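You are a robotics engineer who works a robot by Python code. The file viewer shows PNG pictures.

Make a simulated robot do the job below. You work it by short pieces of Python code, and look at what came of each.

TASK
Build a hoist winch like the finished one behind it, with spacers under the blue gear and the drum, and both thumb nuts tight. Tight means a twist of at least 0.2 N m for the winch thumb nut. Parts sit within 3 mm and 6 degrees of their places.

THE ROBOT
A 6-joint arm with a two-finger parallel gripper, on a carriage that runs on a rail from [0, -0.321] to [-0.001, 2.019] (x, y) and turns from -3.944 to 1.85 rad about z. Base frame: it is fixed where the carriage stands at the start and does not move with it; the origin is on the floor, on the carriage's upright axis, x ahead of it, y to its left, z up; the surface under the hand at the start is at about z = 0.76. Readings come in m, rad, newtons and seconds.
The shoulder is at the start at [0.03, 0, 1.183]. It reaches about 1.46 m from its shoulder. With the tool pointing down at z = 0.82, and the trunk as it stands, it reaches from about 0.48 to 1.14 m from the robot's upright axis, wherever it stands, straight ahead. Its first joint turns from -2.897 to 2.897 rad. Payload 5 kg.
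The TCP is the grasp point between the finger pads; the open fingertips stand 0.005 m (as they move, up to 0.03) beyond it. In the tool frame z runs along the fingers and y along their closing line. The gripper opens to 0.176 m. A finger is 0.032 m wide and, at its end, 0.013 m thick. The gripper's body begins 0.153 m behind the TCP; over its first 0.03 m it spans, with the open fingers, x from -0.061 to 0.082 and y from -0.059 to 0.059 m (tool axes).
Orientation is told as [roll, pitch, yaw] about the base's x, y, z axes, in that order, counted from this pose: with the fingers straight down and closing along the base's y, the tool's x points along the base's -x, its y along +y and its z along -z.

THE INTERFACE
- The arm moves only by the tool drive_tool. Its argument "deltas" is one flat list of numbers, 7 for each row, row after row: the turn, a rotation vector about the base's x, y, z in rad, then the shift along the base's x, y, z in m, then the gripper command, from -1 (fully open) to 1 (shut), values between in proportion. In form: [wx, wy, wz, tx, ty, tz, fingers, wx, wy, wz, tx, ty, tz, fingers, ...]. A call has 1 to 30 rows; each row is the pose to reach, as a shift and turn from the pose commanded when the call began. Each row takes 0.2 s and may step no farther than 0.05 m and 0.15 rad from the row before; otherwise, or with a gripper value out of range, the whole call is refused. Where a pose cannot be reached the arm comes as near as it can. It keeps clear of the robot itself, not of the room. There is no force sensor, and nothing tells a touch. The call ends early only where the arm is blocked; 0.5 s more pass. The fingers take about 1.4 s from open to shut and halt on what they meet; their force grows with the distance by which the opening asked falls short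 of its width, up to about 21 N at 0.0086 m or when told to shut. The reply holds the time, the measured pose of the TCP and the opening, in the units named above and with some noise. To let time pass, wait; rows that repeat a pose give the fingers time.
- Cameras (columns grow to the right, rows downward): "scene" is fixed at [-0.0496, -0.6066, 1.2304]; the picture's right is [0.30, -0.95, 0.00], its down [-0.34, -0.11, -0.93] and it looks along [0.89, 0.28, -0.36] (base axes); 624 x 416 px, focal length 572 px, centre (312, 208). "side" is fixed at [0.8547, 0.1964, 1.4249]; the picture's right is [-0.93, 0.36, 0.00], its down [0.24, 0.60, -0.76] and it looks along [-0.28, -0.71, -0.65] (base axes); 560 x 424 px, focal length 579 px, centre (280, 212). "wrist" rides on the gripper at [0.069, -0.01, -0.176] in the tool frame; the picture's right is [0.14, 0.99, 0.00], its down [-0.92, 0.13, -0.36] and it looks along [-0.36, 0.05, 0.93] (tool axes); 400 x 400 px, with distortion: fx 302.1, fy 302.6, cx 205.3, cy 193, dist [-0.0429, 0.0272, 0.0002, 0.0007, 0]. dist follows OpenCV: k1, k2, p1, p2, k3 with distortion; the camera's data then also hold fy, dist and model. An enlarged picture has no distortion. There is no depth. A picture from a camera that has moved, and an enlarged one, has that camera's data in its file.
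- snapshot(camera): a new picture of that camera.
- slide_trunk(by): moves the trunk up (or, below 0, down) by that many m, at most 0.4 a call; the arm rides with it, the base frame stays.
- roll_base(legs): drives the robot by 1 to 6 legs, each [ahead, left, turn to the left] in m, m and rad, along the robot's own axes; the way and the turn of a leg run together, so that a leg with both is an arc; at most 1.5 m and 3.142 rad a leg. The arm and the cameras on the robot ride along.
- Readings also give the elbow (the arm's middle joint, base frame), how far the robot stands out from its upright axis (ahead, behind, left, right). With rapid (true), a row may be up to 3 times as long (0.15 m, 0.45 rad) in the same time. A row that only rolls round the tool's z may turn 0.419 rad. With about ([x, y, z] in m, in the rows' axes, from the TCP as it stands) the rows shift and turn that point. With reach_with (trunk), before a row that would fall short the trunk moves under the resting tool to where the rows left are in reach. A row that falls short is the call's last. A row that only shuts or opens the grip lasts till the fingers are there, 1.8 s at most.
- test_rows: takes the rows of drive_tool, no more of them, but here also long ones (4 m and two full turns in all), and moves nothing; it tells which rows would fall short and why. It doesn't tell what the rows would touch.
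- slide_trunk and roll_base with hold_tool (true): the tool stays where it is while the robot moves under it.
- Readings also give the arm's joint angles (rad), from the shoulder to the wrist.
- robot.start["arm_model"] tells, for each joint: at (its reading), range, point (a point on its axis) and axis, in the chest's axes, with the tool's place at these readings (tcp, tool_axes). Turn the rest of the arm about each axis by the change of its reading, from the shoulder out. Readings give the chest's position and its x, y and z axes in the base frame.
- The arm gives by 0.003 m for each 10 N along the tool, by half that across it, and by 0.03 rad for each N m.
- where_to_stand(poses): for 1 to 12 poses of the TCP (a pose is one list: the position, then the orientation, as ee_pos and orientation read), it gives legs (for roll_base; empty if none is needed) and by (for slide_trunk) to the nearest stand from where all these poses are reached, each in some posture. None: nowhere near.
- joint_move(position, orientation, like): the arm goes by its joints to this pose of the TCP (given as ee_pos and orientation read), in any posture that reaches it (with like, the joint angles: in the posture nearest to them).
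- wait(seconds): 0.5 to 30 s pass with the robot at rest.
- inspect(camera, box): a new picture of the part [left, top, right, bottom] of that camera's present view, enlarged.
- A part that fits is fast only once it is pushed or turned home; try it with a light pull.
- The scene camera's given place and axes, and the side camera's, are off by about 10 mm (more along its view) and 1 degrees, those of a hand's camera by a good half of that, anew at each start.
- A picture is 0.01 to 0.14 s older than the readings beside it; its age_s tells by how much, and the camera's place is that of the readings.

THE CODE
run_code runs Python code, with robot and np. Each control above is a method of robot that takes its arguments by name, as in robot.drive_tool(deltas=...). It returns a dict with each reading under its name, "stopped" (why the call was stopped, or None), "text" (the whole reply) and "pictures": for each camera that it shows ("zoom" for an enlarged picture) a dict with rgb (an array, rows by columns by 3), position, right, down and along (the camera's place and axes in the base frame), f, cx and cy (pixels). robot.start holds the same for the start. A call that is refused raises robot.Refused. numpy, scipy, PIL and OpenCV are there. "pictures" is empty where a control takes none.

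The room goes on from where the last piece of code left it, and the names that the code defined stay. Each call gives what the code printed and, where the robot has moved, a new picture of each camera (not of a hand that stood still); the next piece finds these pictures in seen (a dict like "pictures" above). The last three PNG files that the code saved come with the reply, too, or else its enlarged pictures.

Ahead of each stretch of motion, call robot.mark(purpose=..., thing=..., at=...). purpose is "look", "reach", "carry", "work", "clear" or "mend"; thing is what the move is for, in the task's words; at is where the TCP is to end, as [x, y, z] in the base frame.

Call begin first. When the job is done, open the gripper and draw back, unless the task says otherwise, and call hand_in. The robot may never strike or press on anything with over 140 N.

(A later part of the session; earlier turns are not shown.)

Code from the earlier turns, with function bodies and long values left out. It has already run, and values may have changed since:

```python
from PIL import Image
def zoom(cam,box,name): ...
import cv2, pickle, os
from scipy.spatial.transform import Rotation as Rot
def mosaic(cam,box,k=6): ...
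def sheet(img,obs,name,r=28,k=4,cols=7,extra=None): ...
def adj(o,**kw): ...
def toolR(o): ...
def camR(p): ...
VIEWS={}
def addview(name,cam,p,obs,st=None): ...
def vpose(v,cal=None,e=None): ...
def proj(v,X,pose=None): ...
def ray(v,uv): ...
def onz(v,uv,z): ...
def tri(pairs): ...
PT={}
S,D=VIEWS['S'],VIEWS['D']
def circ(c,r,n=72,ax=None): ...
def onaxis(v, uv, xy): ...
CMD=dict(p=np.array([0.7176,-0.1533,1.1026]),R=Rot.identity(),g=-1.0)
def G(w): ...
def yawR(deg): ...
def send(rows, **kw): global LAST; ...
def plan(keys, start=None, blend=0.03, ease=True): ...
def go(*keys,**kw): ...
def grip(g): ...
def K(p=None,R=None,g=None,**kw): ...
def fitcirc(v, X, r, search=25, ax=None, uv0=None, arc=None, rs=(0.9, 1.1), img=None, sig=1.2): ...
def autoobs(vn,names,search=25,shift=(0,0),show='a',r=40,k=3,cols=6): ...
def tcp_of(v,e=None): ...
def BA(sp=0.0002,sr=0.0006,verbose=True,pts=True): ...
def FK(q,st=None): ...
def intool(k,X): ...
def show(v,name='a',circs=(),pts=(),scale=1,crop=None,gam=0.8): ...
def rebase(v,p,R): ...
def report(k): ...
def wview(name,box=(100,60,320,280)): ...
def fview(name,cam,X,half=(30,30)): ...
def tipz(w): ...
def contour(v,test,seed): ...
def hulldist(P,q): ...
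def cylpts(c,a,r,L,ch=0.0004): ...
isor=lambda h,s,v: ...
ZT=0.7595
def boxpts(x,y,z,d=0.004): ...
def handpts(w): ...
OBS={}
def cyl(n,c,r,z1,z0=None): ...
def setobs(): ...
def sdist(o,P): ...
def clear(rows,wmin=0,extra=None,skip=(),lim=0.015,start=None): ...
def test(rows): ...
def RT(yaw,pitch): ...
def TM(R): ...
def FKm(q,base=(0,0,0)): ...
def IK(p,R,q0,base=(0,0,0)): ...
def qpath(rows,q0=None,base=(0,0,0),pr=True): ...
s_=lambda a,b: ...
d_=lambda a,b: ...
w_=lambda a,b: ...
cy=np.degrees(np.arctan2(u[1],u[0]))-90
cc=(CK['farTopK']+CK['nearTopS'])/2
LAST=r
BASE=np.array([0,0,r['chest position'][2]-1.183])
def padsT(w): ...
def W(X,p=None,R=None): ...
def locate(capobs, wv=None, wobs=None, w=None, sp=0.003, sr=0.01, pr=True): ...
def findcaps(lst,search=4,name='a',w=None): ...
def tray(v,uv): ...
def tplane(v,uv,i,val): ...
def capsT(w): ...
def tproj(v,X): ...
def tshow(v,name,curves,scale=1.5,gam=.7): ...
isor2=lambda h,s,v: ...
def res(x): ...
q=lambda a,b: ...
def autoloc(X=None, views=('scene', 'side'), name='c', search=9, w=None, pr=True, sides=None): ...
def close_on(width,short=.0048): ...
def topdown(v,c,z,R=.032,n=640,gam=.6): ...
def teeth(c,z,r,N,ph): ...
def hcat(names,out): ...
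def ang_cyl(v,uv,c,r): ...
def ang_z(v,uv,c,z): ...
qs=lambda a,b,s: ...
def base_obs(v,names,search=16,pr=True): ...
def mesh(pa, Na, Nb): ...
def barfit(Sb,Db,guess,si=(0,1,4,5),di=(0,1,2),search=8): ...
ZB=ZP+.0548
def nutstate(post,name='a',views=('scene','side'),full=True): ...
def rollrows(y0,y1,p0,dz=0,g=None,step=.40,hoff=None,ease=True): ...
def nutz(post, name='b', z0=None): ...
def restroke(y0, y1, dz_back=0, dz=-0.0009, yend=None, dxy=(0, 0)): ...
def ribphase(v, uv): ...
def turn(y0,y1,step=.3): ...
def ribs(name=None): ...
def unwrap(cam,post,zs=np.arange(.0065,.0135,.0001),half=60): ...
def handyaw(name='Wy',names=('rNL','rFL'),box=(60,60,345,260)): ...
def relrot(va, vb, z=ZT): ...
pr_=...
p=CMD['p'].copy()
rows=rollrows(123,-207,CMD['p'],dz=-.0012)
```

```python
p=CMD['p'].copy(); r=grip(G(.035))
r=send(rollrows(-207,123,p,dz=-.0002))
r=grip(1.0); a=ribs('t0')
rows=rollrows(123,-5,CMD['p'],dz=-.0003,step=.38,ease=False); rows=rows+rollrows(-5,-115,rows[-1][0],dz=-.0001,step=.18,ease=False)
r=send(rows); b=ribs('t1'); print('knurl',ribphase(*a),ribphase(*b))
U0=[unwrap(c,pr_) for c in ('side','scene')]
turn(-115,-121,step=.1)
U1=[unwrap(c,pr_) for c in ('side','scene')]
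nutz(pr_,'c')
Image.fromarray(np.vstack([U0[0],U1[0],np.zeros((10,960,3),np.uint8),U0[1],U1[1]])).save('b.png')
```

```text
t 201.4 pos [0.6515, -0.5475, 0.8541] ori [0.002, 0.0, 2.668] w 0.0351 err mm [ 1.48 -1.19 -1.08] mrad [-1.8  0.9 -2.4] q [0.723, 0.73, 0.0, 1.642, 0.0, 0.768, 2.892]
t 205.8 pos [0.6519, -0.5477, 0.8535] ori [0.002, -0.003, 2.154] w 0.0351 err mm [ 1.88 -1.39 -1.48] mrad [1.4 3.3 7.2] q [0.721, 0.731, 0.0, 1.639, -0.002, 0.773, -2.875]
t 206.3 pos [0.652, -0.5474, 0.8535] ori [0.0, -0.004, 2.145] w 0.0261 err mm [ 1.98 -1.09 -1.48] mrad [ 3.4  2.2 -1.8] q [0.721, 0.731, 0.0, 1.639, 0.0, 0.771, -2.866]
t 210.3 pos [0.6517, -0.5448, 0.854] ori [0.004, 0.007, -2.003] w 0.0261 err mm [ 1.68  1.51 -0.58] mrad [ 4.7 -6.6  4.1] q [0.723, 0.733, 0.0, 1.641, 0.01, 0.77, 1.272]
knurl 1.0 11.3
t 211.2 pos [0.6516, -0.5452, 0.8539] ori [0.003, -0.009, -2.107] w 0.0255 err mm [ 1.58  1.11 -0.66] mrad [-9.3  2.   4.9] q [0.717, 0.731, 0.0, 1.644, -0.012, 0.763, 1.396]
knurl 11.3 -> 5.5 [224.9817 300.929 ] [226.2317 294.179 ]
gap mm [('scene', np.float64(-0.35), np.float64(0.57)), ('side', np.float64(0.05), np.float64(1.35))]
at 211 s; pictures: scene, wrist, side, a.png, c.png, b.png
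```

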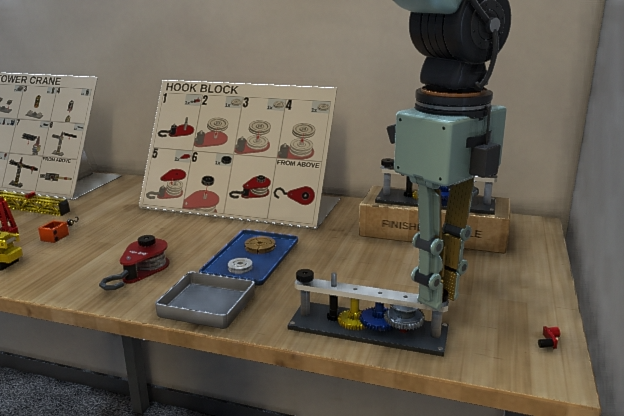

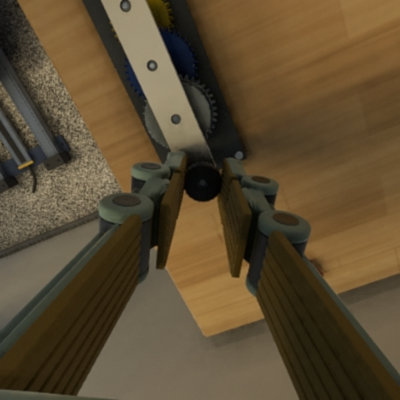

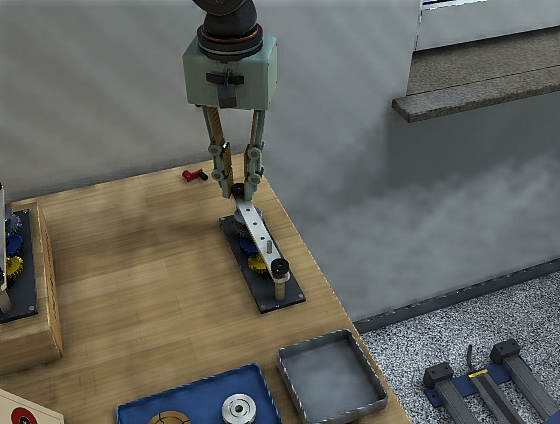

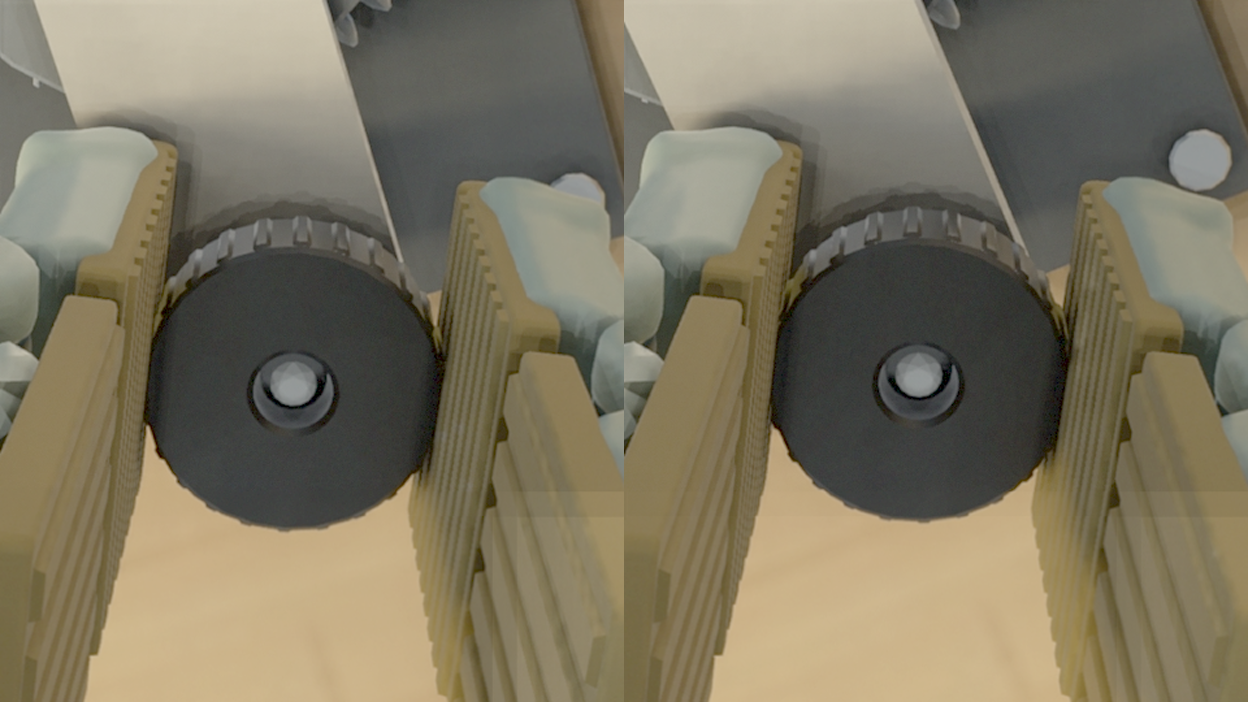

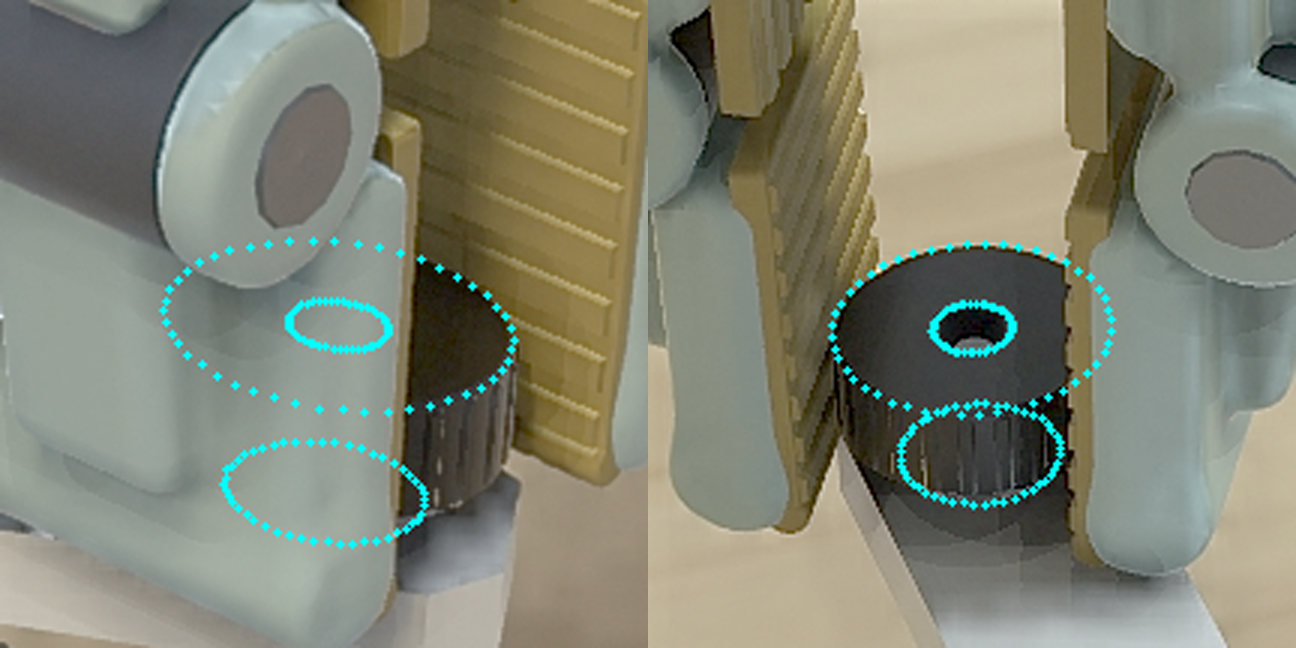

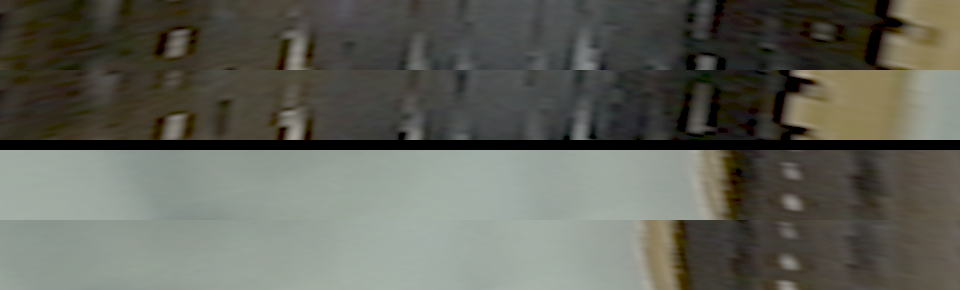

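```python
q0=LAST['joint angles']; Ya=handyaw('Ya')
robot.mark(purpose='clear',thing='second thumb nut',at=[float(x) for x in CMD['p']+[0,0,.03]])
r=grip(G(.040)); Yb=handyaw('Yb'); print('spring-back',relrot(Ya,Yb),LAST['joint angles'][6]-q0[6])
cyl('nutR',pr_,.0134,ZB+.015)
print(PT['snutL'],PT['srNL'],PT['srNR'])
show(S,'a',crop=(920,60,1080,220),scale=6,gam=.7)
Dk=mosaic('side',[0,150,40,300]); addview('Dk','side',Dk,{}); show(VIEWS['Dk'],'b')
```

```text
t 211.7 pos [0.6504, -0.5464, 0.8545] ori [0.001, 0.001, -2.114] w 0.0396 err mm [ 0.38 -0.09 -0.06] mrad [ 0.3 -1.4 -2.2] q [0.723, 0.73, 0.0, 1.644, 0.002, 0.766, 1.388]
spring-back (np.float64(-0.00934280160975025), np.int64(300), np.float64(0.2634664770863183)) -0.008000000000000007
[ 1.0157 -0.4039  0.9075] [ 0.986  -0.3938  0.8384] [ 0.9862 -0.606   0.8385]
at 212 s; pictures: scene, wrist, side, a.png, b.png
```

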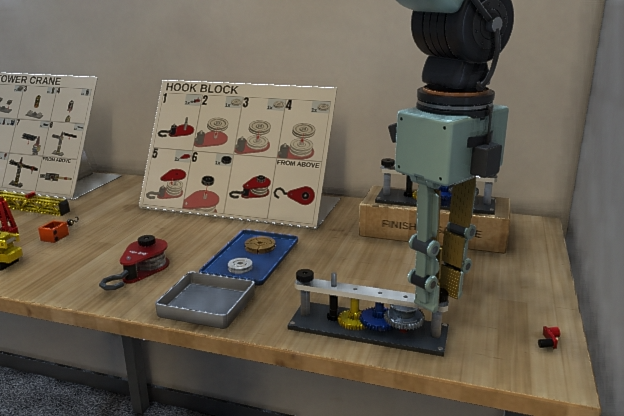

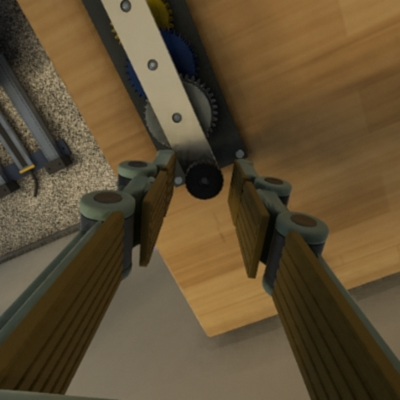

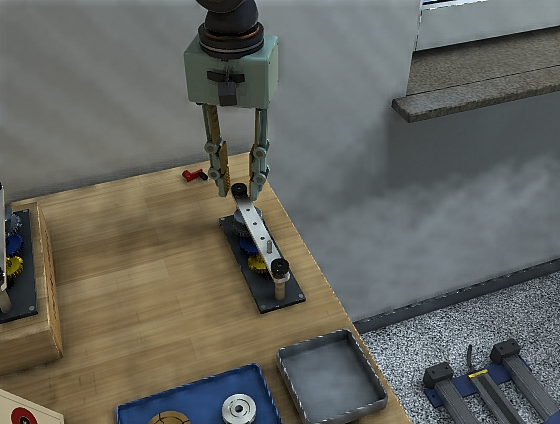

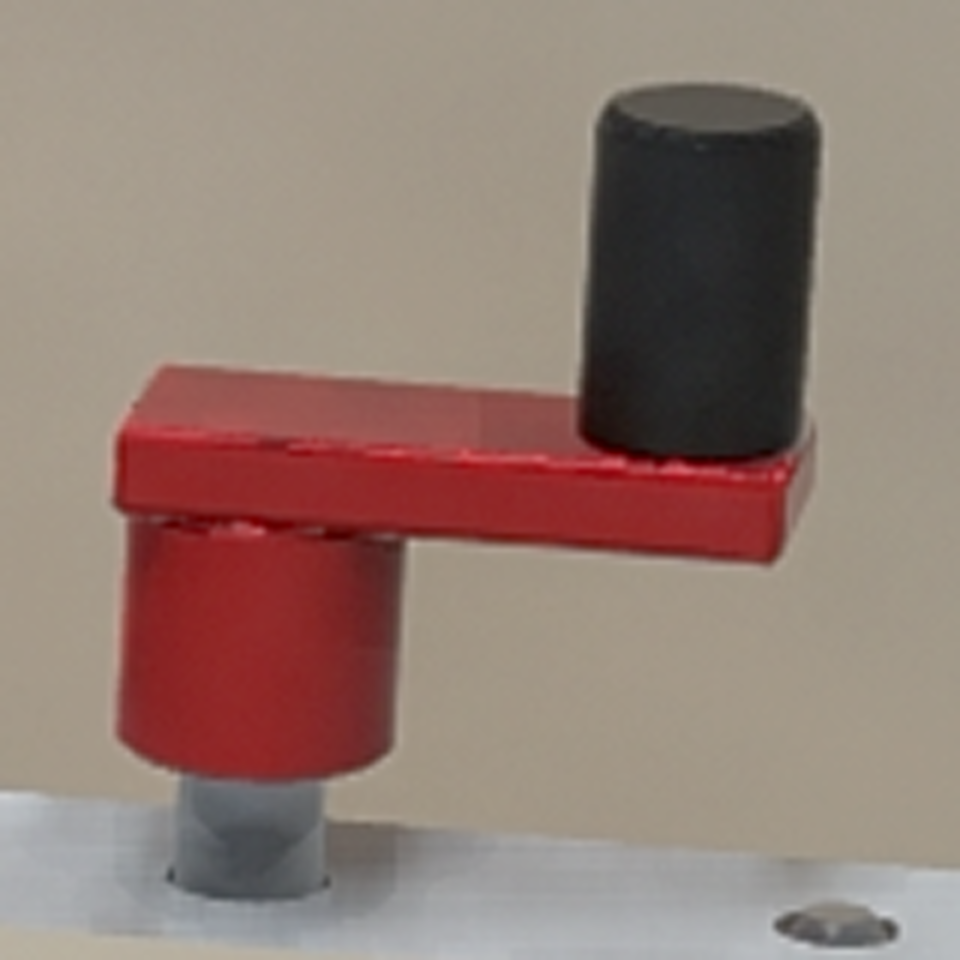

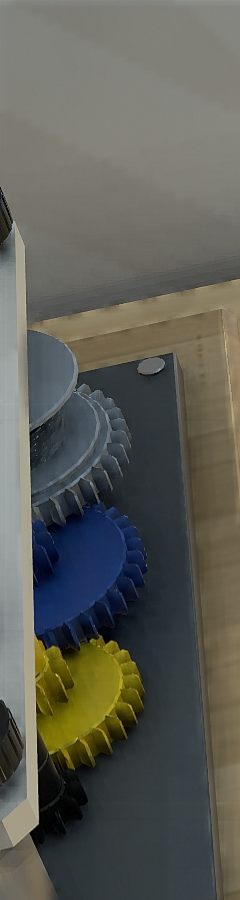

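```python
v1=fview('ck_s','scene',np.array([0.6943,-0.6987,0.767]),(40,30))
v2=fview('ck_d','side',np.array([0.6943,-0.6987,0.767]),(40,30))
v3=fview('sm_s','scene',np.array([1.0157,-0.448,0.91]),(40,30))
show(v1,'a',scale=1.5); show(v2,'b',scale=1.5); show(v3,'c',scale=1.5)
```

```text
at 212 s; pictures: a.png, b.png, c.png
```

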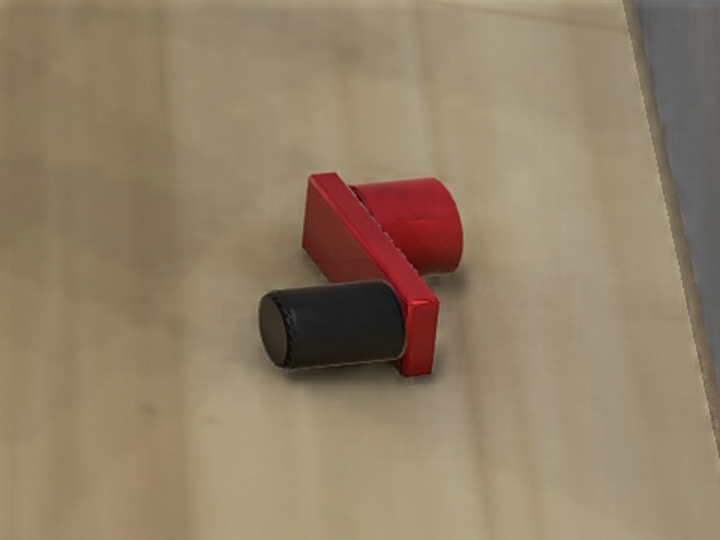

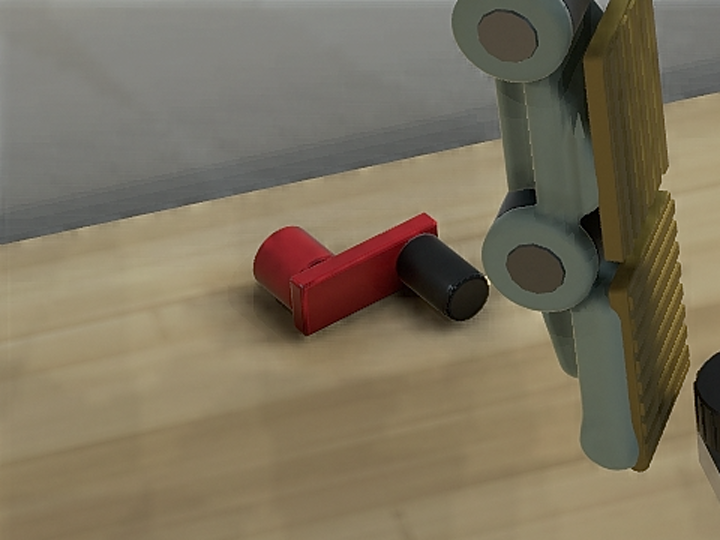

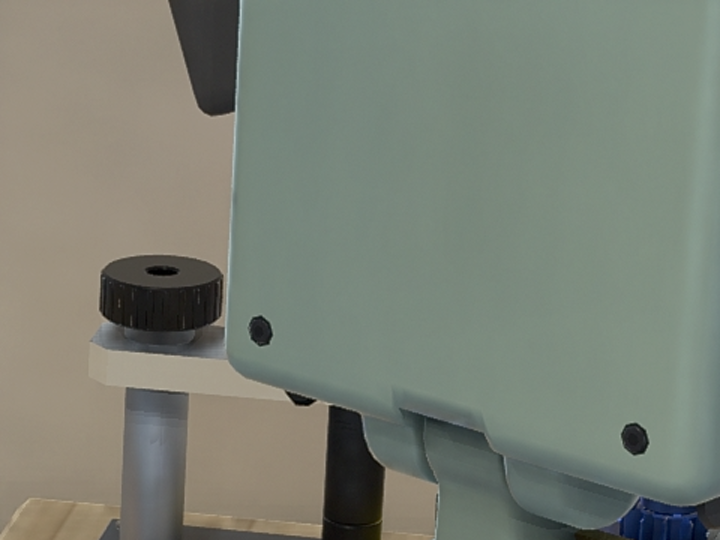

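```python
vS=VIEWS['S'];vD=VIEWS['D']
print(vS['rgb'].shape,vD['rgb'].shape)
X=np.array([1.0157,-0.448,0.91])
print(proj(vS,X),proj(vD,X))
u=proj(vS,X); show(vS,'a',crop=(int(u[0]-100),int(u[1]-80),int(u[0]+100),int(u[1]+70)),scale=4)
vsh=fview('sh_d','side',np.array([0.6507,-0.3978,0.835]),(30,24))
vss=fview('sh_s','scene',np.array([0.6507,-0.3978,0.835]),(30,24))
show(vsh,'b',scale=2); show(vss,'c',scale=2)
```

```text
(1440, 2040, 3) (1320, 1920, 3)
[964.1192 153.7216] [-58.584  554.6579]
at 212 s; pictures: a.png, b.png, c.png
```

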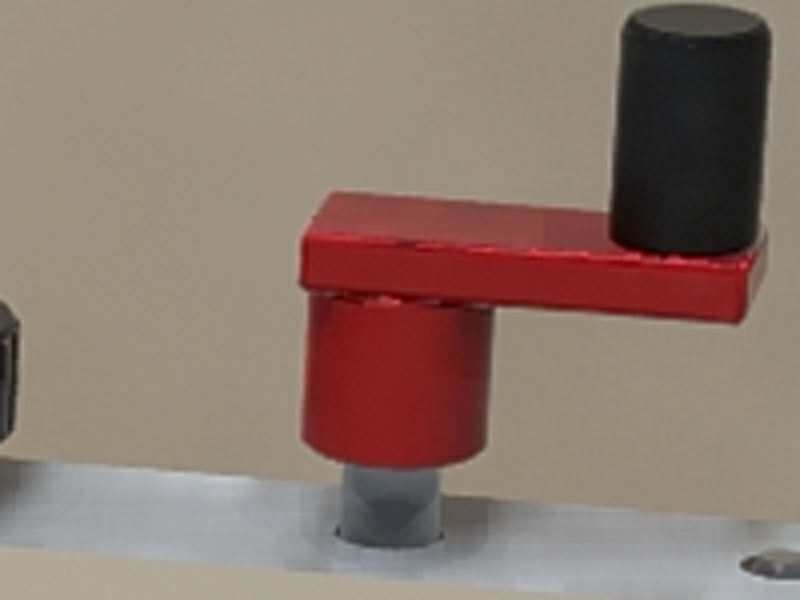

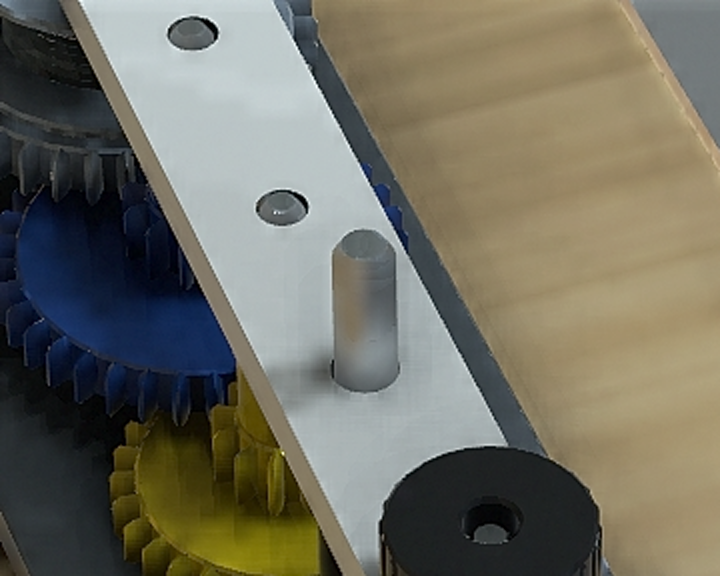

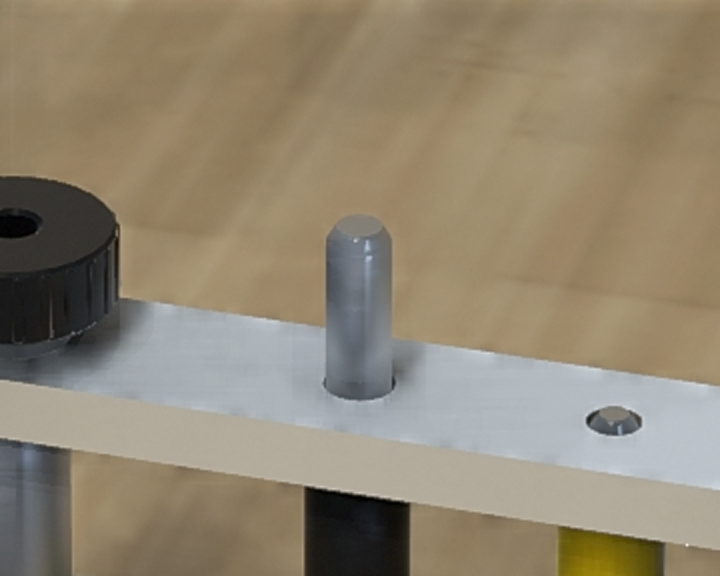

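```python
o=np.array([int(u[0]-100),int(u[1]-80)])
def cu(a,b): return o+(np.array([a,b])+.5)/4-.5
for z in (0.917,0.9183,0.920):
    A=onz(vS,cu(302,236),z);B=onz(vS,cu(750,262),z);C_=onz(vS,cu(333,192),z)
    print(z,A.round(4),B.round(4),C_.round(4),'len',np.linalg.norm(B-A).round(4),'ang',np.degrees(np.arctan2(*(B-A)[1::-1])).round(1),'w',np.linalg.norm(C_-A).round(4),np.degrees(np.arctan2(*(C_-A)[1::-1])).round(1))
xy=np.array([1.0157,-0.448])
for nm,uv in dict(hole=(389,537),sockbot=(395,445),socktop=(400,290),platetop=(402,218)).items():
    print(nm,onaxis(vS,cu(*uv),xy))
print(ZB,ZB+.0698)
```

```text
0.917 [ 1.0146 -0.4398  0.917 ] [ 1.0172 -0.4751  0.917 ] [ 1.028  -0.4402  0.917 ] len 0.0354 ang -85.8 w 0.0134 -1.7
0.9183 [ 1.0102 -0.4404  0.9183] [ 1.0128 -0.4756  0.9183] [ 1.0235 -0.4408  0.9183] len 0.0353 ang -85.8 w 0.0133 -1.7
0.92 [ 1.0043 -0.4413  0.92  ] [ 1.0069 -0.4762  0.92  ] [ 1.0176 -0.4416  0.92  ] len 0.0351 ang -85.8 w 0.0132 -1.7
hole (np.float64(0.8921179363351026), np.float64(6.658913093886718e-05))
sockbot (np.float64(0.8998829613354342), np.float64(7.127046300778855e-06))
socktop (np.float64(0.9128582913261951), np.float64(0.0003115931700847379))
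platetop (np.float64(0.9188472775578285), np.float64(0.0004776097534817711))
0.8222999999999999 0.8920999999999999
at 212 s; pictures: none, as the robot has not moved
```

```python
rows=rollrows(-121,-160,CMD['p'],step=.15,g=1.0)
clear(rows,wmin=0.027,skip=('nutR','postR','postRt')); qpath(rows,base=BASE)
print(LAST['grip_width'],LAST['joint angles'])
```

```text
6 rows; clearance mm {'p3': (11.3, 4), 'drum': (11.8, 0), 'bar': (3.0, 0)}
end [ 0.72  0.73  0.    1.64 -0.    0.77  2.07] min [ 0.72  0.73  0.    1.64 -0.    0.77  1.46] max [0.72 0.73 0.   1.64 0.   0.77 2.07] step 0.14
0.0396 [0.723, 0.73, 0.0, 1.644, 0.002, 0.766, 1.388]
at 212 s; pictures: none, as the robot has not moved
```

```python
robot.mark(purpose='work',thing='second thumb nut',at=[float(x) for x in CMD['p']])
a0=ribs('t0'); ph0=ribphase(*a0)
grip(1.0)
r=send(rollrows(-121,-160,CMD['p'],step=.15))
b0=ribs('t1'); ph1=ribphase(*b0); hcat(['t0','t1'],'a')
print(ph0,ph1,a0[1],b0[1])
print([np.round((Rot.from_euler('xyz',robot.snapshot(camera='wrist').get('orientation',r['orientation']))*CMD['R'].inv()).as_rotvec()[2]*1000,1) for i in range(4)])
```

```text
t 212.5 pos [0.6512, -0.5458, 0.8545] ori [0.003, 0.0, -2.113] w 0.0256 err mm [ 1.18  0.51 -0.06] mrad [-1.5 -2.6 -1.2] q [0.723, 0.73, 0.0, 1.642, 0.002, 0.766, 1.389]
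t 214.0 pos [0.6505, -0.5473, 0.8532] ori [-0.002, 0.0, -2.785] w 0.0256 err mm [ 0.48 -0.99 -1.36] mrad [1.9 0.7 7.5] q [0.723, 0.733, 0.0, 1.641, 0.002, 0.77, 2.063]
5.2 11.8 [235.4817 281.554 ] [227.6067 280.179 ]
[np.float64(7.5), np.float64(7.5), np.float64(7.5), np.float64(7.5)]
at 214 s; pictures: scene, wrist, side, a.png
```

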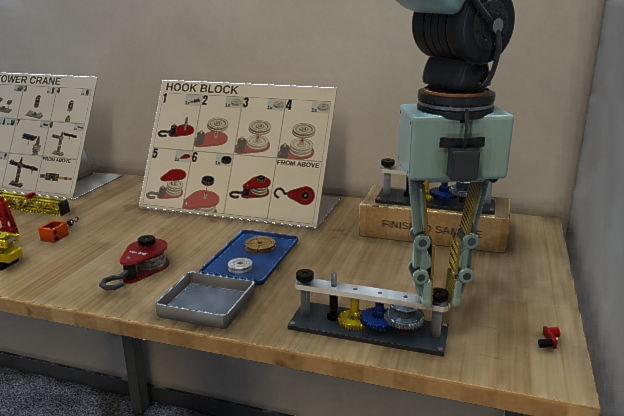

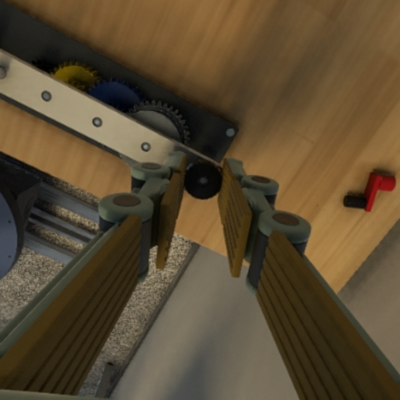

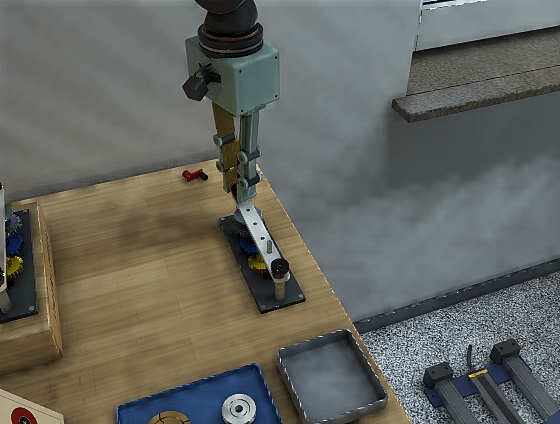

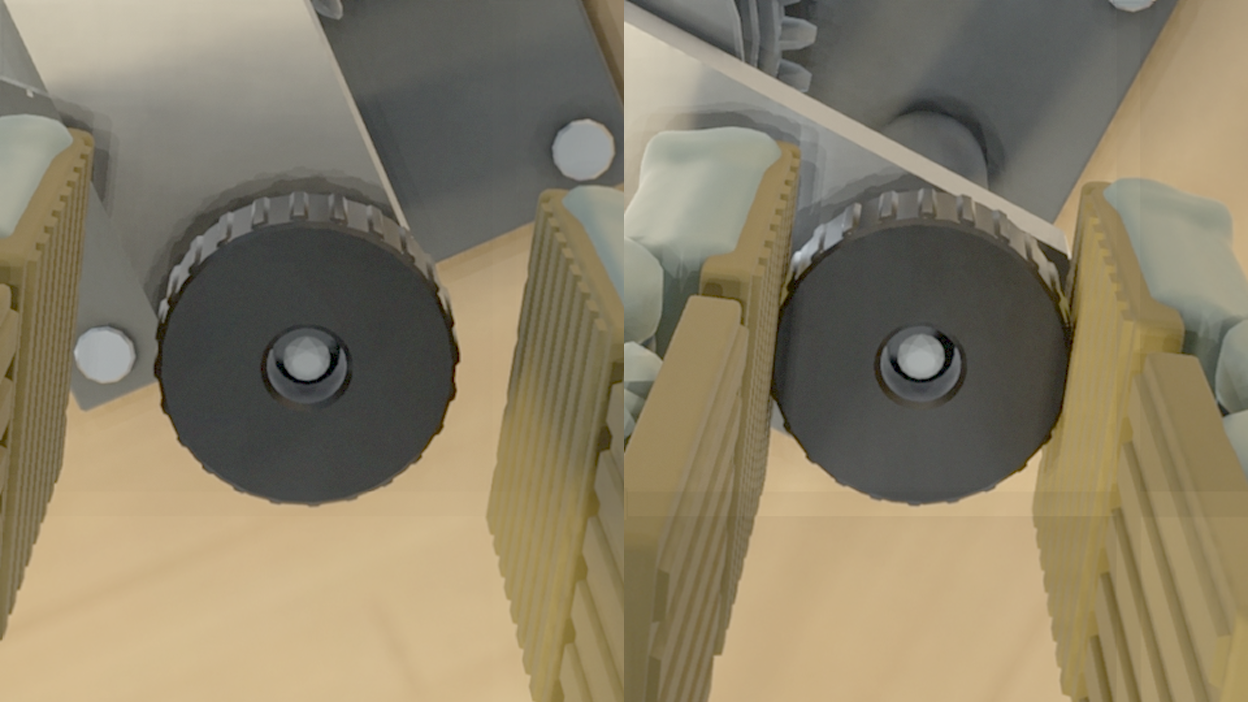

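```python
print(OBS['bar'],OBS['nutR'],OBS['wall'],OBS['sample'],OBS['sample2'])
uu=np.array([np.cos(np.radians(cy+90)),np.sin(np.radians(cy+90)),0]); nn=np.array([-uu[1],uu[0],0]); ccen=np.array([cc[0],cc[1],ZT+.007])
def pickpose(R,sx,h=.0015,off=0):
    corner=np.array([cc[0],cc[1],ZT+h])+nn*off
    return corner-TM(R)@np.array([sx*.016,0,tipz(.035)])
for nm,R,sx in [('low45',RT(cy,-45),1),('low35',RT(cy,-35),1),('high45',RT(cy+180,45),-1),('high35',RT(cy+180,35),-1)]:
    p=pickpose(R,sx); st=dict(p=p-TM(R)[:,2]*.03,R=R,g=G(.047))
    print(nm,p.round(4)); clear([(p,R,G(.047))],start=st,lim=.04)
    rows=plan([K(CMD['p']+[0,0,.04],g=G(.047)),K(p+[0,0,.08],R),K(p)])
    Q=qpath(rows,base=BASE)
print([ (j['range']) for j in robot.start['arm_model']['joints']] if 'joints' in robot.start['arm_model'] else robot.start['arm_model'])
```

```text
('b', array([ 0.6387, -0.556 ,  0.8143]), array([ 0.6627, -0.344 ,  0.8223])) ('c', array([ 0.6508, -0.5459]), 0.0134, 0.7595, 0.8372999999999999) ('b', array([ 0. , -1.2,  0. ]), array([ 1.3 , -0.76,  2.  ])) ('b', array([ 0.962 , -0.64  ,  0.7595]), array([ 1.07 , -0.36 ,  0.833])) ('b', array([ 0.985 , -0.62  ,  0.7595]), array([ 1.045, -0.385,  0.95 ]))
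low45 [ 0.6908 -0.6897  0.7933]
1 rows; clearance mm {'p2': (38.1, 0), 'p3': (15.4, 0), 'postRt': (24.0, 0), 'table': (1.3, 0), 'drum': (22.2, 0), 'bar': (13.4, 0), 'wall': (26.6, 0), 'nutR': (19.7, 0)}
end [ 0.69  0.84  0.    1.89 -2.26  0.46  2.69] min [ 0.64  0.7   0.    1.61 -2.26  0.4   1.91] max [0.72 0.84 0.   1.89 0.   0.82 2.69] step 0.28
low35 [ 0.6929 -0.695   0.7945]
1 rows; clearance mm {'table': (1.2, 0), 'wall': (23.4, 0), 'nutR': (34.8, 0)}
end [ 0.72  0.82  0.    1.78 -1.64  0.27  2.04] min [ 0.67  0.7   0.    1.61 -1.64  0.27  1.57] max [0.72 0.82 0.   1.78 0.   0.82 2.07] step 0.21
high45 [ 0.6908 -0.6897  0.7933]
1 rows; clearance mm {'p3': (30.8, 0), 'postRt': (24.0, 0), 'table': (1.3, 0), 'drum': (39.9, 0), 'bar': (31.1, 0), 'wall': (26.6, 0), 'nutR': (21.0, 0)}
end [ 0.69  0.84  0.    1.89 -2.26  0.46  5.83] min [ 0.69  0.65  0.    1.62 -2.26  0.11  2.07] max [0.76 0.84 0.   1.9  0.07 0.82 5.83] step 0.95
high35 [ 0.6929 -0.695   0.7945]
1 rows; clearance mm {'table': (1.2, 0), 'wall': (23.4, 0)}
end [ 0.72  0.82  0.    1.78 -1.64  0.27  5.19] min [ 0.72  0.67  0.    1.62 -1.64  0.23  2.07] max [0.77 0.82 0.   1.78 0.04 0.81 5.19] step 0.42
{'at': [0.21974, 0.48031, 0.0, 1.87972, 0.0, 0.78156, -0.21956], 'range': [[-2.86234, 2.86234], [-1.46608, 2.05949], [0.0, 0.0], [0.03491, 2.56563], [-2.86234, 2.86234], [-2.00713, 2.00713], [-3.00197, 3.00197]], 'point': [[0.03, 0.0, -0.178], [0.03, 0.0, 0.0], [0.1179, -0.0196, 0.1728], [0.3619, -0.0741, 0.5553], [0.4966, -0.1042, 0.4801], [0.7165, -0.1533, 0.2531], [0.7165, -0.1533, 0.1831]], 'axis': [[0.0, 0.0, -1.0], [0.2179, 0.976, 0.0], [0.0, 0.0, 0.0], [0.2179, 0.976, 0.0], [0.6874, -0.1535, -0.7098], [0.2179, 0.976, 0.0], [0.0, 0.0, -1.0]], 'slides': [False, False, False, False, False, False, False], 'tcp':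 [0.7165, -0.1533, -0.0799], 'tool_axes': [[-1.0, 0.0, 0.0], [0.0, 1.0, 0.0], [0.0, 0.0, -1.0]]}
at 214 s; pictures: none, as the robot has not moved
```

```python
H=W(handpts(.0256))
for cam,nm in (('side','t0'),('scene','t1')):
    v=fview('hh'+cam,cam,W([.03,0,-.19]),(70,60)); im=Image.fromarray(v['rgb']).copy(); 
    from PIL import ImageDraw
    d=ImageDraw.Draw(im)
    for x,y in proj(v,W(boxpts((.06,.105),(-.035,.02),(-.225,-.165),.01))): d.ellipse([x-1.5,y-1.5,x+1.5,y+1.5],fill=(255,0,0))
    for x,y in proj(v,W(boxpts((-.061,.061),(-.059,.059),(-.26,-.153),.012))): d.ellipse([x-1,y-1,x+1,y+1],fill=(255,255,0))
    im.save(nm+'.png')
hcat(['t0','t1'],'a')
PIT=43
Rk=RT(cy,-PIT); pk=pickpose(Rk,1,h=.0018,off=.001); print(pk)
st=dict(p=CMD['p'].copy(),R=CMD['R'],g=G(.047))
keys=[K(CMD['p']+[0,0,.035],v=.03,b=.012),K(pk+[0,0,.075],RT(cy-20,-PIT*.8),w=.13),K(pk+[0,0,.022],Rk,v=.025,w=.1)]
rows=plan(keys,start=st); clear(rows,start=st,lim=.03); Q=qpath(rows,base=BASE); print(Q.round(2))
clear([(pk,Rk,G(.047))],start=dict(p=pk+[0,0,.022],R=Rk,g=G(.047)),lim=.03)
test(rows)
```

```text
[ 0.6908 -0.6898  0.7939]
17 rows; clearance mm {'p3': (6.5, 0), 'postR': (22.1, 0), 'postRt': (15.2, 4), 'table': (23.6, 16), 'drum': (15.9, 0), 'bar': (7.1, 0), 'wall': (26.9, 16), 'nutR': (10.0, 0)}
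end [ 0.69  0.8   0.    1.87 -2.13  0.4   2.55] min [ 0.65  0.7   0.    1.58 -2.13  0.39  1.75] max [ 0.72  0.8   0.    1.87 -0.    0.82  2.55] step 0.33
[[ 0.72  0.72  0.    1.63 -0.    0.79  2.07]
 [ 0.72  0.7   0.    1.61 -0.02  0.82  2.06]
 [ 0.7   0.71  0.    1.6  -0.1   0.82  2.01]
 [ 0.69  0.72  0.    1.58 -0.18  0.81  1.97]
 [ 0.68  0.73  0.    1.58 -0.26  0.8   1.93]
 [ 0.67  0.74  0.    1.58 -0.34  0.78  1.88]
 [ 0.66  0.75  0.    1.58 -0.43  0.75  1.84]
 [ 0.65  0.75  0.    1.59 -0.52  0.72  1.81]
 [ 0.65  0.76  0.    1.6  -0.61  0.68  1.78]
 [ 0.65  0.76  0.    1.61 -0.71  0.65  1.76]
 [ 0.65  0.77  0.    1.63 -0.83  0.6   1.75]
 [ 0.65  0.77  0.    1.66 -0.96  0.56  1.76]
 [ 0.65  0.77  0.    1.7  -1.13  0.5   1.83]
 [ 0.66  0.78  0.    1.75 -1.35  0.44  1.97]
 [ 0.67  0.78  0.    1.8  -1.64  0.4   2.18]
 [ 0.68  0.79  0.    1.85 -1.97  0.39  2.43]
 [ 0.69  0.8   0.    1.87 -2.13  0.4   2.55]]
1 rows; clearance mm {'p3': (21.6, 0), 'postRt': (29.8, 0), 'table': (1.6, 0), 'drum': (29.5, 0), 'bar': (20.7, 0), 'wall': (26.9, 0), 'nutR': (23.5, 0)}
every row is in reach
at 214 s; pictures: scene, wrist, side, a.png
```

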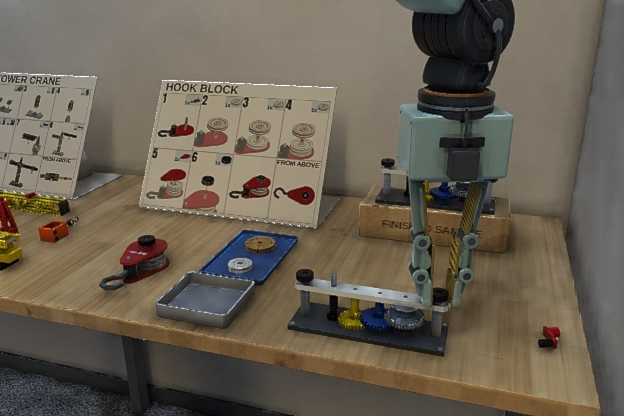

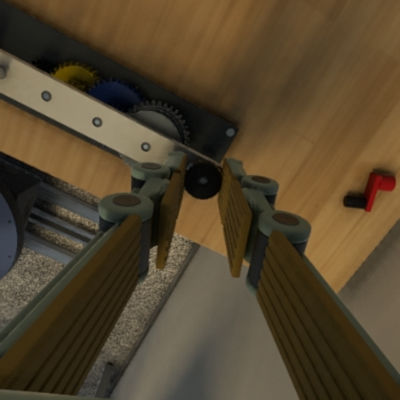

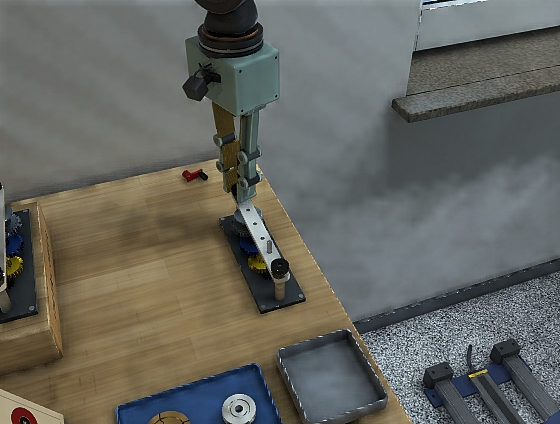

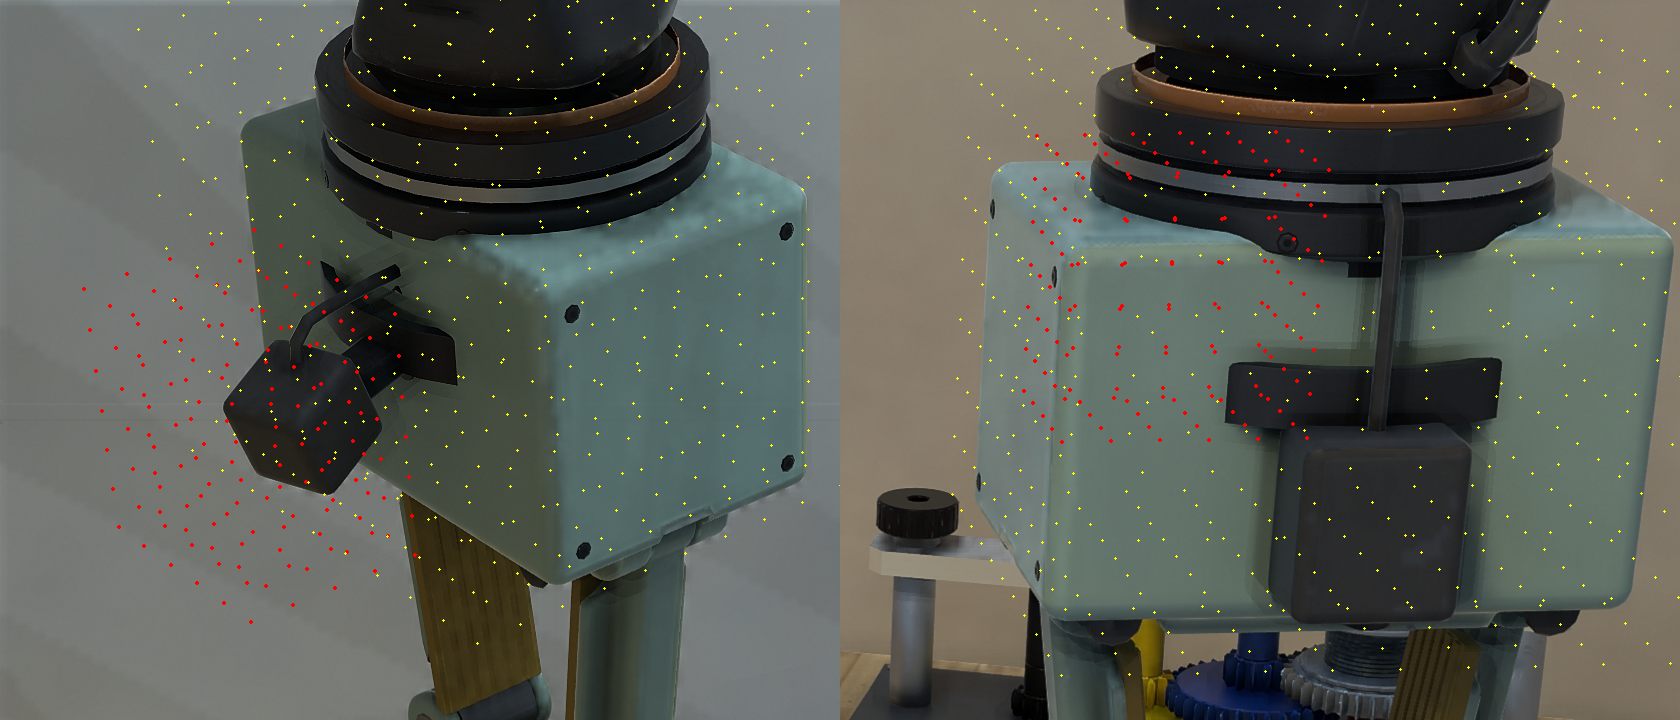

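```python
robot.mark(purpose='clear',thing='second thumb nut',at=[float(x) for x in CMD['p']+[0,0,.035]])
w0=wview('sb0',(20,20,380,200)); o0=LAST['orientation']
grip(G(.047))
w1=wview('sb1',(20,20,380,200)); print('reading',o0,LAST['orientation'])
robot.mark(purpose='reach',thing='crank',at=[float(x) for x in pk])
rows=plan(keys); r=send(rows)
co,fv=autoloc(); pt,Rt_=locate(co)
```

```text
t 214.8 pos [0.6504, -0.5462, 0.8546] ori [0.0, -0.001, -2.796] w 0.0466 err mm [0.38 0.11 0.04] mrad [-0.3  0.9 -3.5] q [0.723, 0.731, 0.0, 1.639, 0.0, 0.771, 2.073]
reading [-0.002, 0.0, -2.785] [0.0, -0.001, -2.796]
t 218.7 pos [0.6908, -0.688, 0.8147] ori [0.001, -0.75, -1.196] w 0.0466 err mm [-0.01  1.81 -1.2 ] mrad [ 0.7 -0.5 -1.8] q [0.691, 0.803, 0.0, 1.874, -2.135, 0.398, 2.555]
Traceback (most recent call last):
  File "code121", line 8, in <module>
    co,fv=autoloc(); pt,Rt_=locate(co)
          ~~~~~~~^^
  File "code45", line 13, in autoloc
    co=findcaps(lst,search=search,name=name,w=w); return co,out
  File "code33", line 23, in findcaps
    os.remove('tmp.png')
    ~~~~~~~~~^^^^^^^^^^^
FileNotFoundError: [Errno 2] No such file or directory: 'tmp.png'
at 219 s; pictures: scene, wrist, side, 1120_zoom.png, 1121_zoom.png, 1122_zoom.png
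```

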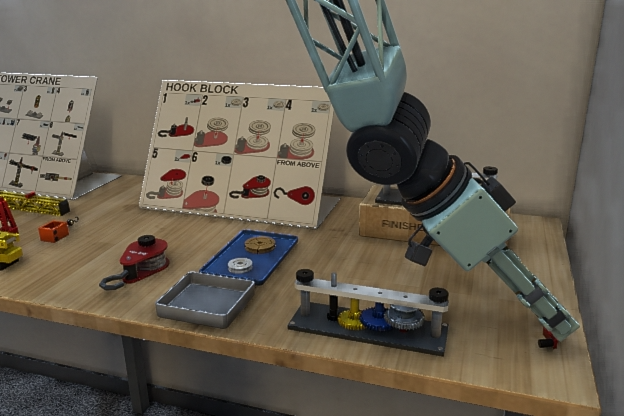

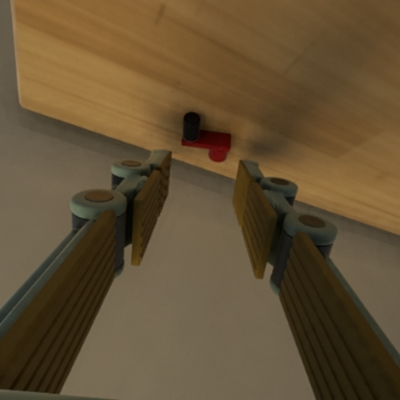

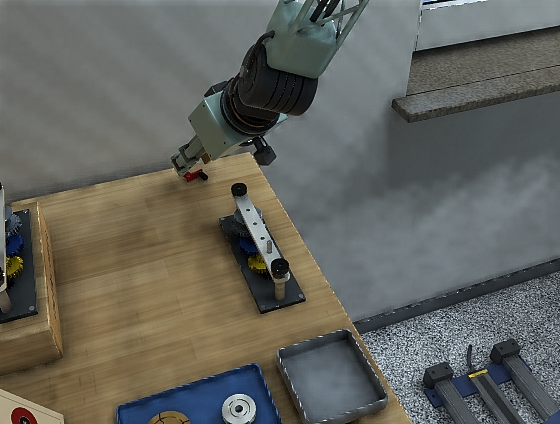

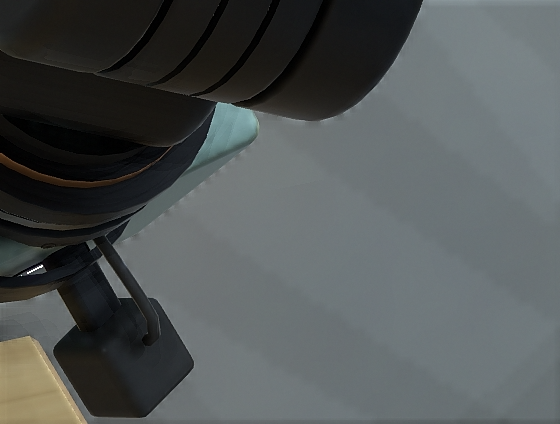

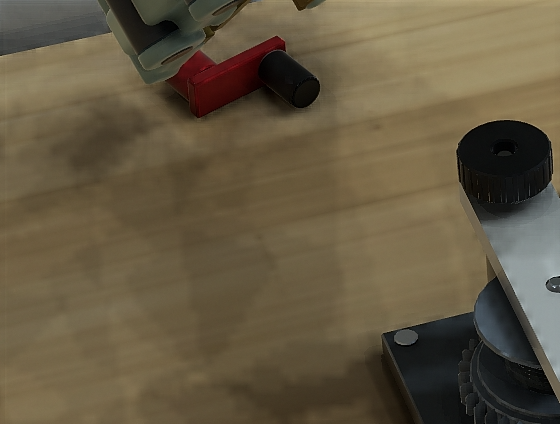

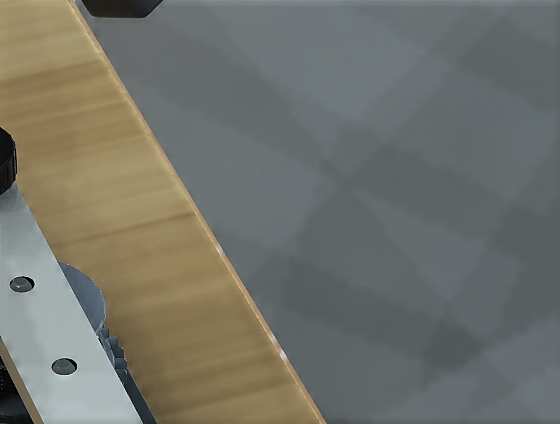

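```python
def crankcurves(c,u,n):
    w_=np.cross(u,n); cs=[]
    def seg(a,b): return np.linspace(a,b,14)
    V=lambda i,j,k: c+u*.0175*i+n*.0025*j+w_*.007*k
    for i in(-1,1):
        for j in(-1,1):
            cs+= [seg(V(i,j,-1),V(i,j,1)),seg(V(i,-1,j),V(i,1,j)),seg(V(-1,i,j),V(1,i,j))]
    for d in(-.0025,-.0155): cs.append(circ(c+u*.0105+n*d,.007,40,n))
    for d in(.0025,.0215): cs.append(circ(c-u*.0115+n*d,.0055,40,n))
    return cs
def padcurves(w,p=None,R=None):
    t=tipz(w); cs=[]
    for s in(-1,1):
        cs+=[W(np.linspace([-.016,s*w/2,t],[.016,s*w/2,t],14),p,R)]+[W(np.linspace([x,s*w/2,t],[x,s*w/2,t-.04],14),p,R) for x in(-.016,.016)]
    return cs
from PIL import ImageDraw
def over(v,name,groups,scale=2,gam=.6,crop=None):
    im=(255*(v['rgb']/255.)**gam).astype(np.uint8); o=np.zeros(2)
    if crop: im=im[crop[1]:crop[3],crop[0]:crop[2]]; o=np.array(crop[:2])
    im=Image.fromarray(im); im=im.resize((int(im.width*scale),int(im.height*scale)),Image.BICUBIC); d=ImageDraw.Draw(im)
    for cs,col in groups:
        for P in cs:
            for x,y in (proj(v,P)-o+.5)*scale-.5: d.ellipse([x-1,y-1,x+1,y+1],fill=col)
    im.save(name+'.png')
gr=[(crankcurves(ccen,uu,nn),(0,255,0)),(padcurves(.0466),(0,255,255))]
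vs=fview('k1s','scene',ccen+[0,0,.02],(30,30)); vd=fview('k1d','side',ccen+[0,0,.015],(30,28)); vw=wview('k1w',(140,95,270,225))
over(vs,'a',gr,2.5); over(vd,'b',gr,2.5); over(vw,'c',gr,1.4)
print(vw['rgb'].shape,{k:v for k,v in vw.items() if k!='rgb'})
```

```text
(780, 780, 3) {'cam': 'wrist', 'pos': array([ 0.6185, -0.5346,  0.8976]), 'R': array([[ 0.8827,  0.2787,  0.3783],
       [ 0.4602, -0.3504, -0.8157],
       [-0.0948,  0.8942, -0.4376]]), 'f': 1797.9, 'cx': 391.0, 'cy': 585.6, 'obs': {}, 'st': {'stopped': None, 'text': "time: 218.7\nee_pos: [0.6908, -0.688, 0.8147]\norientation: [0.001, -0.75, -1.196]\ngrip_width: 0.0466\njoint angles: [0.691, 0.803, 0.0, 1.874, -2.135, 0.398, 2.555]\nelbow: [0.4123, -0.3192, 1.4586]\njoints allow a turn about the tool's z of: [0.349, -5.585]\ntrunk travel left (down, up): [-0.005, 0.345]\nrobot x, y, heading: [0.0012, 0.0016, 0.0]\nstands out: [0.739, 0.247, 2.249, 0.731]\nchest position: [0.0002, -0.0004, 1.0401]\nchest axes: [[1.0, 0.0, 0.0], [0.0, 1.0, 0.0001], [0.0, -0.0001, 1.0]]", 'time': 218.7, 'ee_pos': [0.6908, -0.688, 0.8147], 'orientation': [0.001, -0.75, -1.196], 'grip_width': 0.0466, 'joint angles': [0.691, 0.803, 0.0, 1.874, -2.135, 0.398, 2.555], 'elbow': [0.4123, -0.3192, 1.4586], "joints allow a turn about the tool's z of": [0.349, -5.585], 'trunk travel left (down, up)': [-0.005, 0.345], 'robot x, y, heading': [0.0012, 0.0016, 0.0], 'stands out': [0.739, 0.247, 2.249, 0.731], 'chest position': [0.0002, -0.0004, 1.0401], 'chest axes': [[1.0, 0.0, 0.0], [0.0, 1.0, 0.0001], [0.0, -0.0001, 1.0]], 'pictures': {}}, 'rpos': array([ 0.6201, -0.5333,  0.8962]), 'rR': array([[ 0.8834,  0.2768,  0.3782],
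       [ 0.4592, -0.35  , -0.8165],
       [-0.0936,  0.8949, -0.4363]]), 'cmd': (array([ 0.6908, -0.6898,  0.8159]), Rotation.from_matrix(array([[ 0.2694,  0.9297, -0.2512],
                            [-0.6799,  0.3684,  0.634 ],
                            [ 0.682 ,  0.    ,  0.7314]])))}
at 219 s; pictures: a.png, b.png, c.png
```

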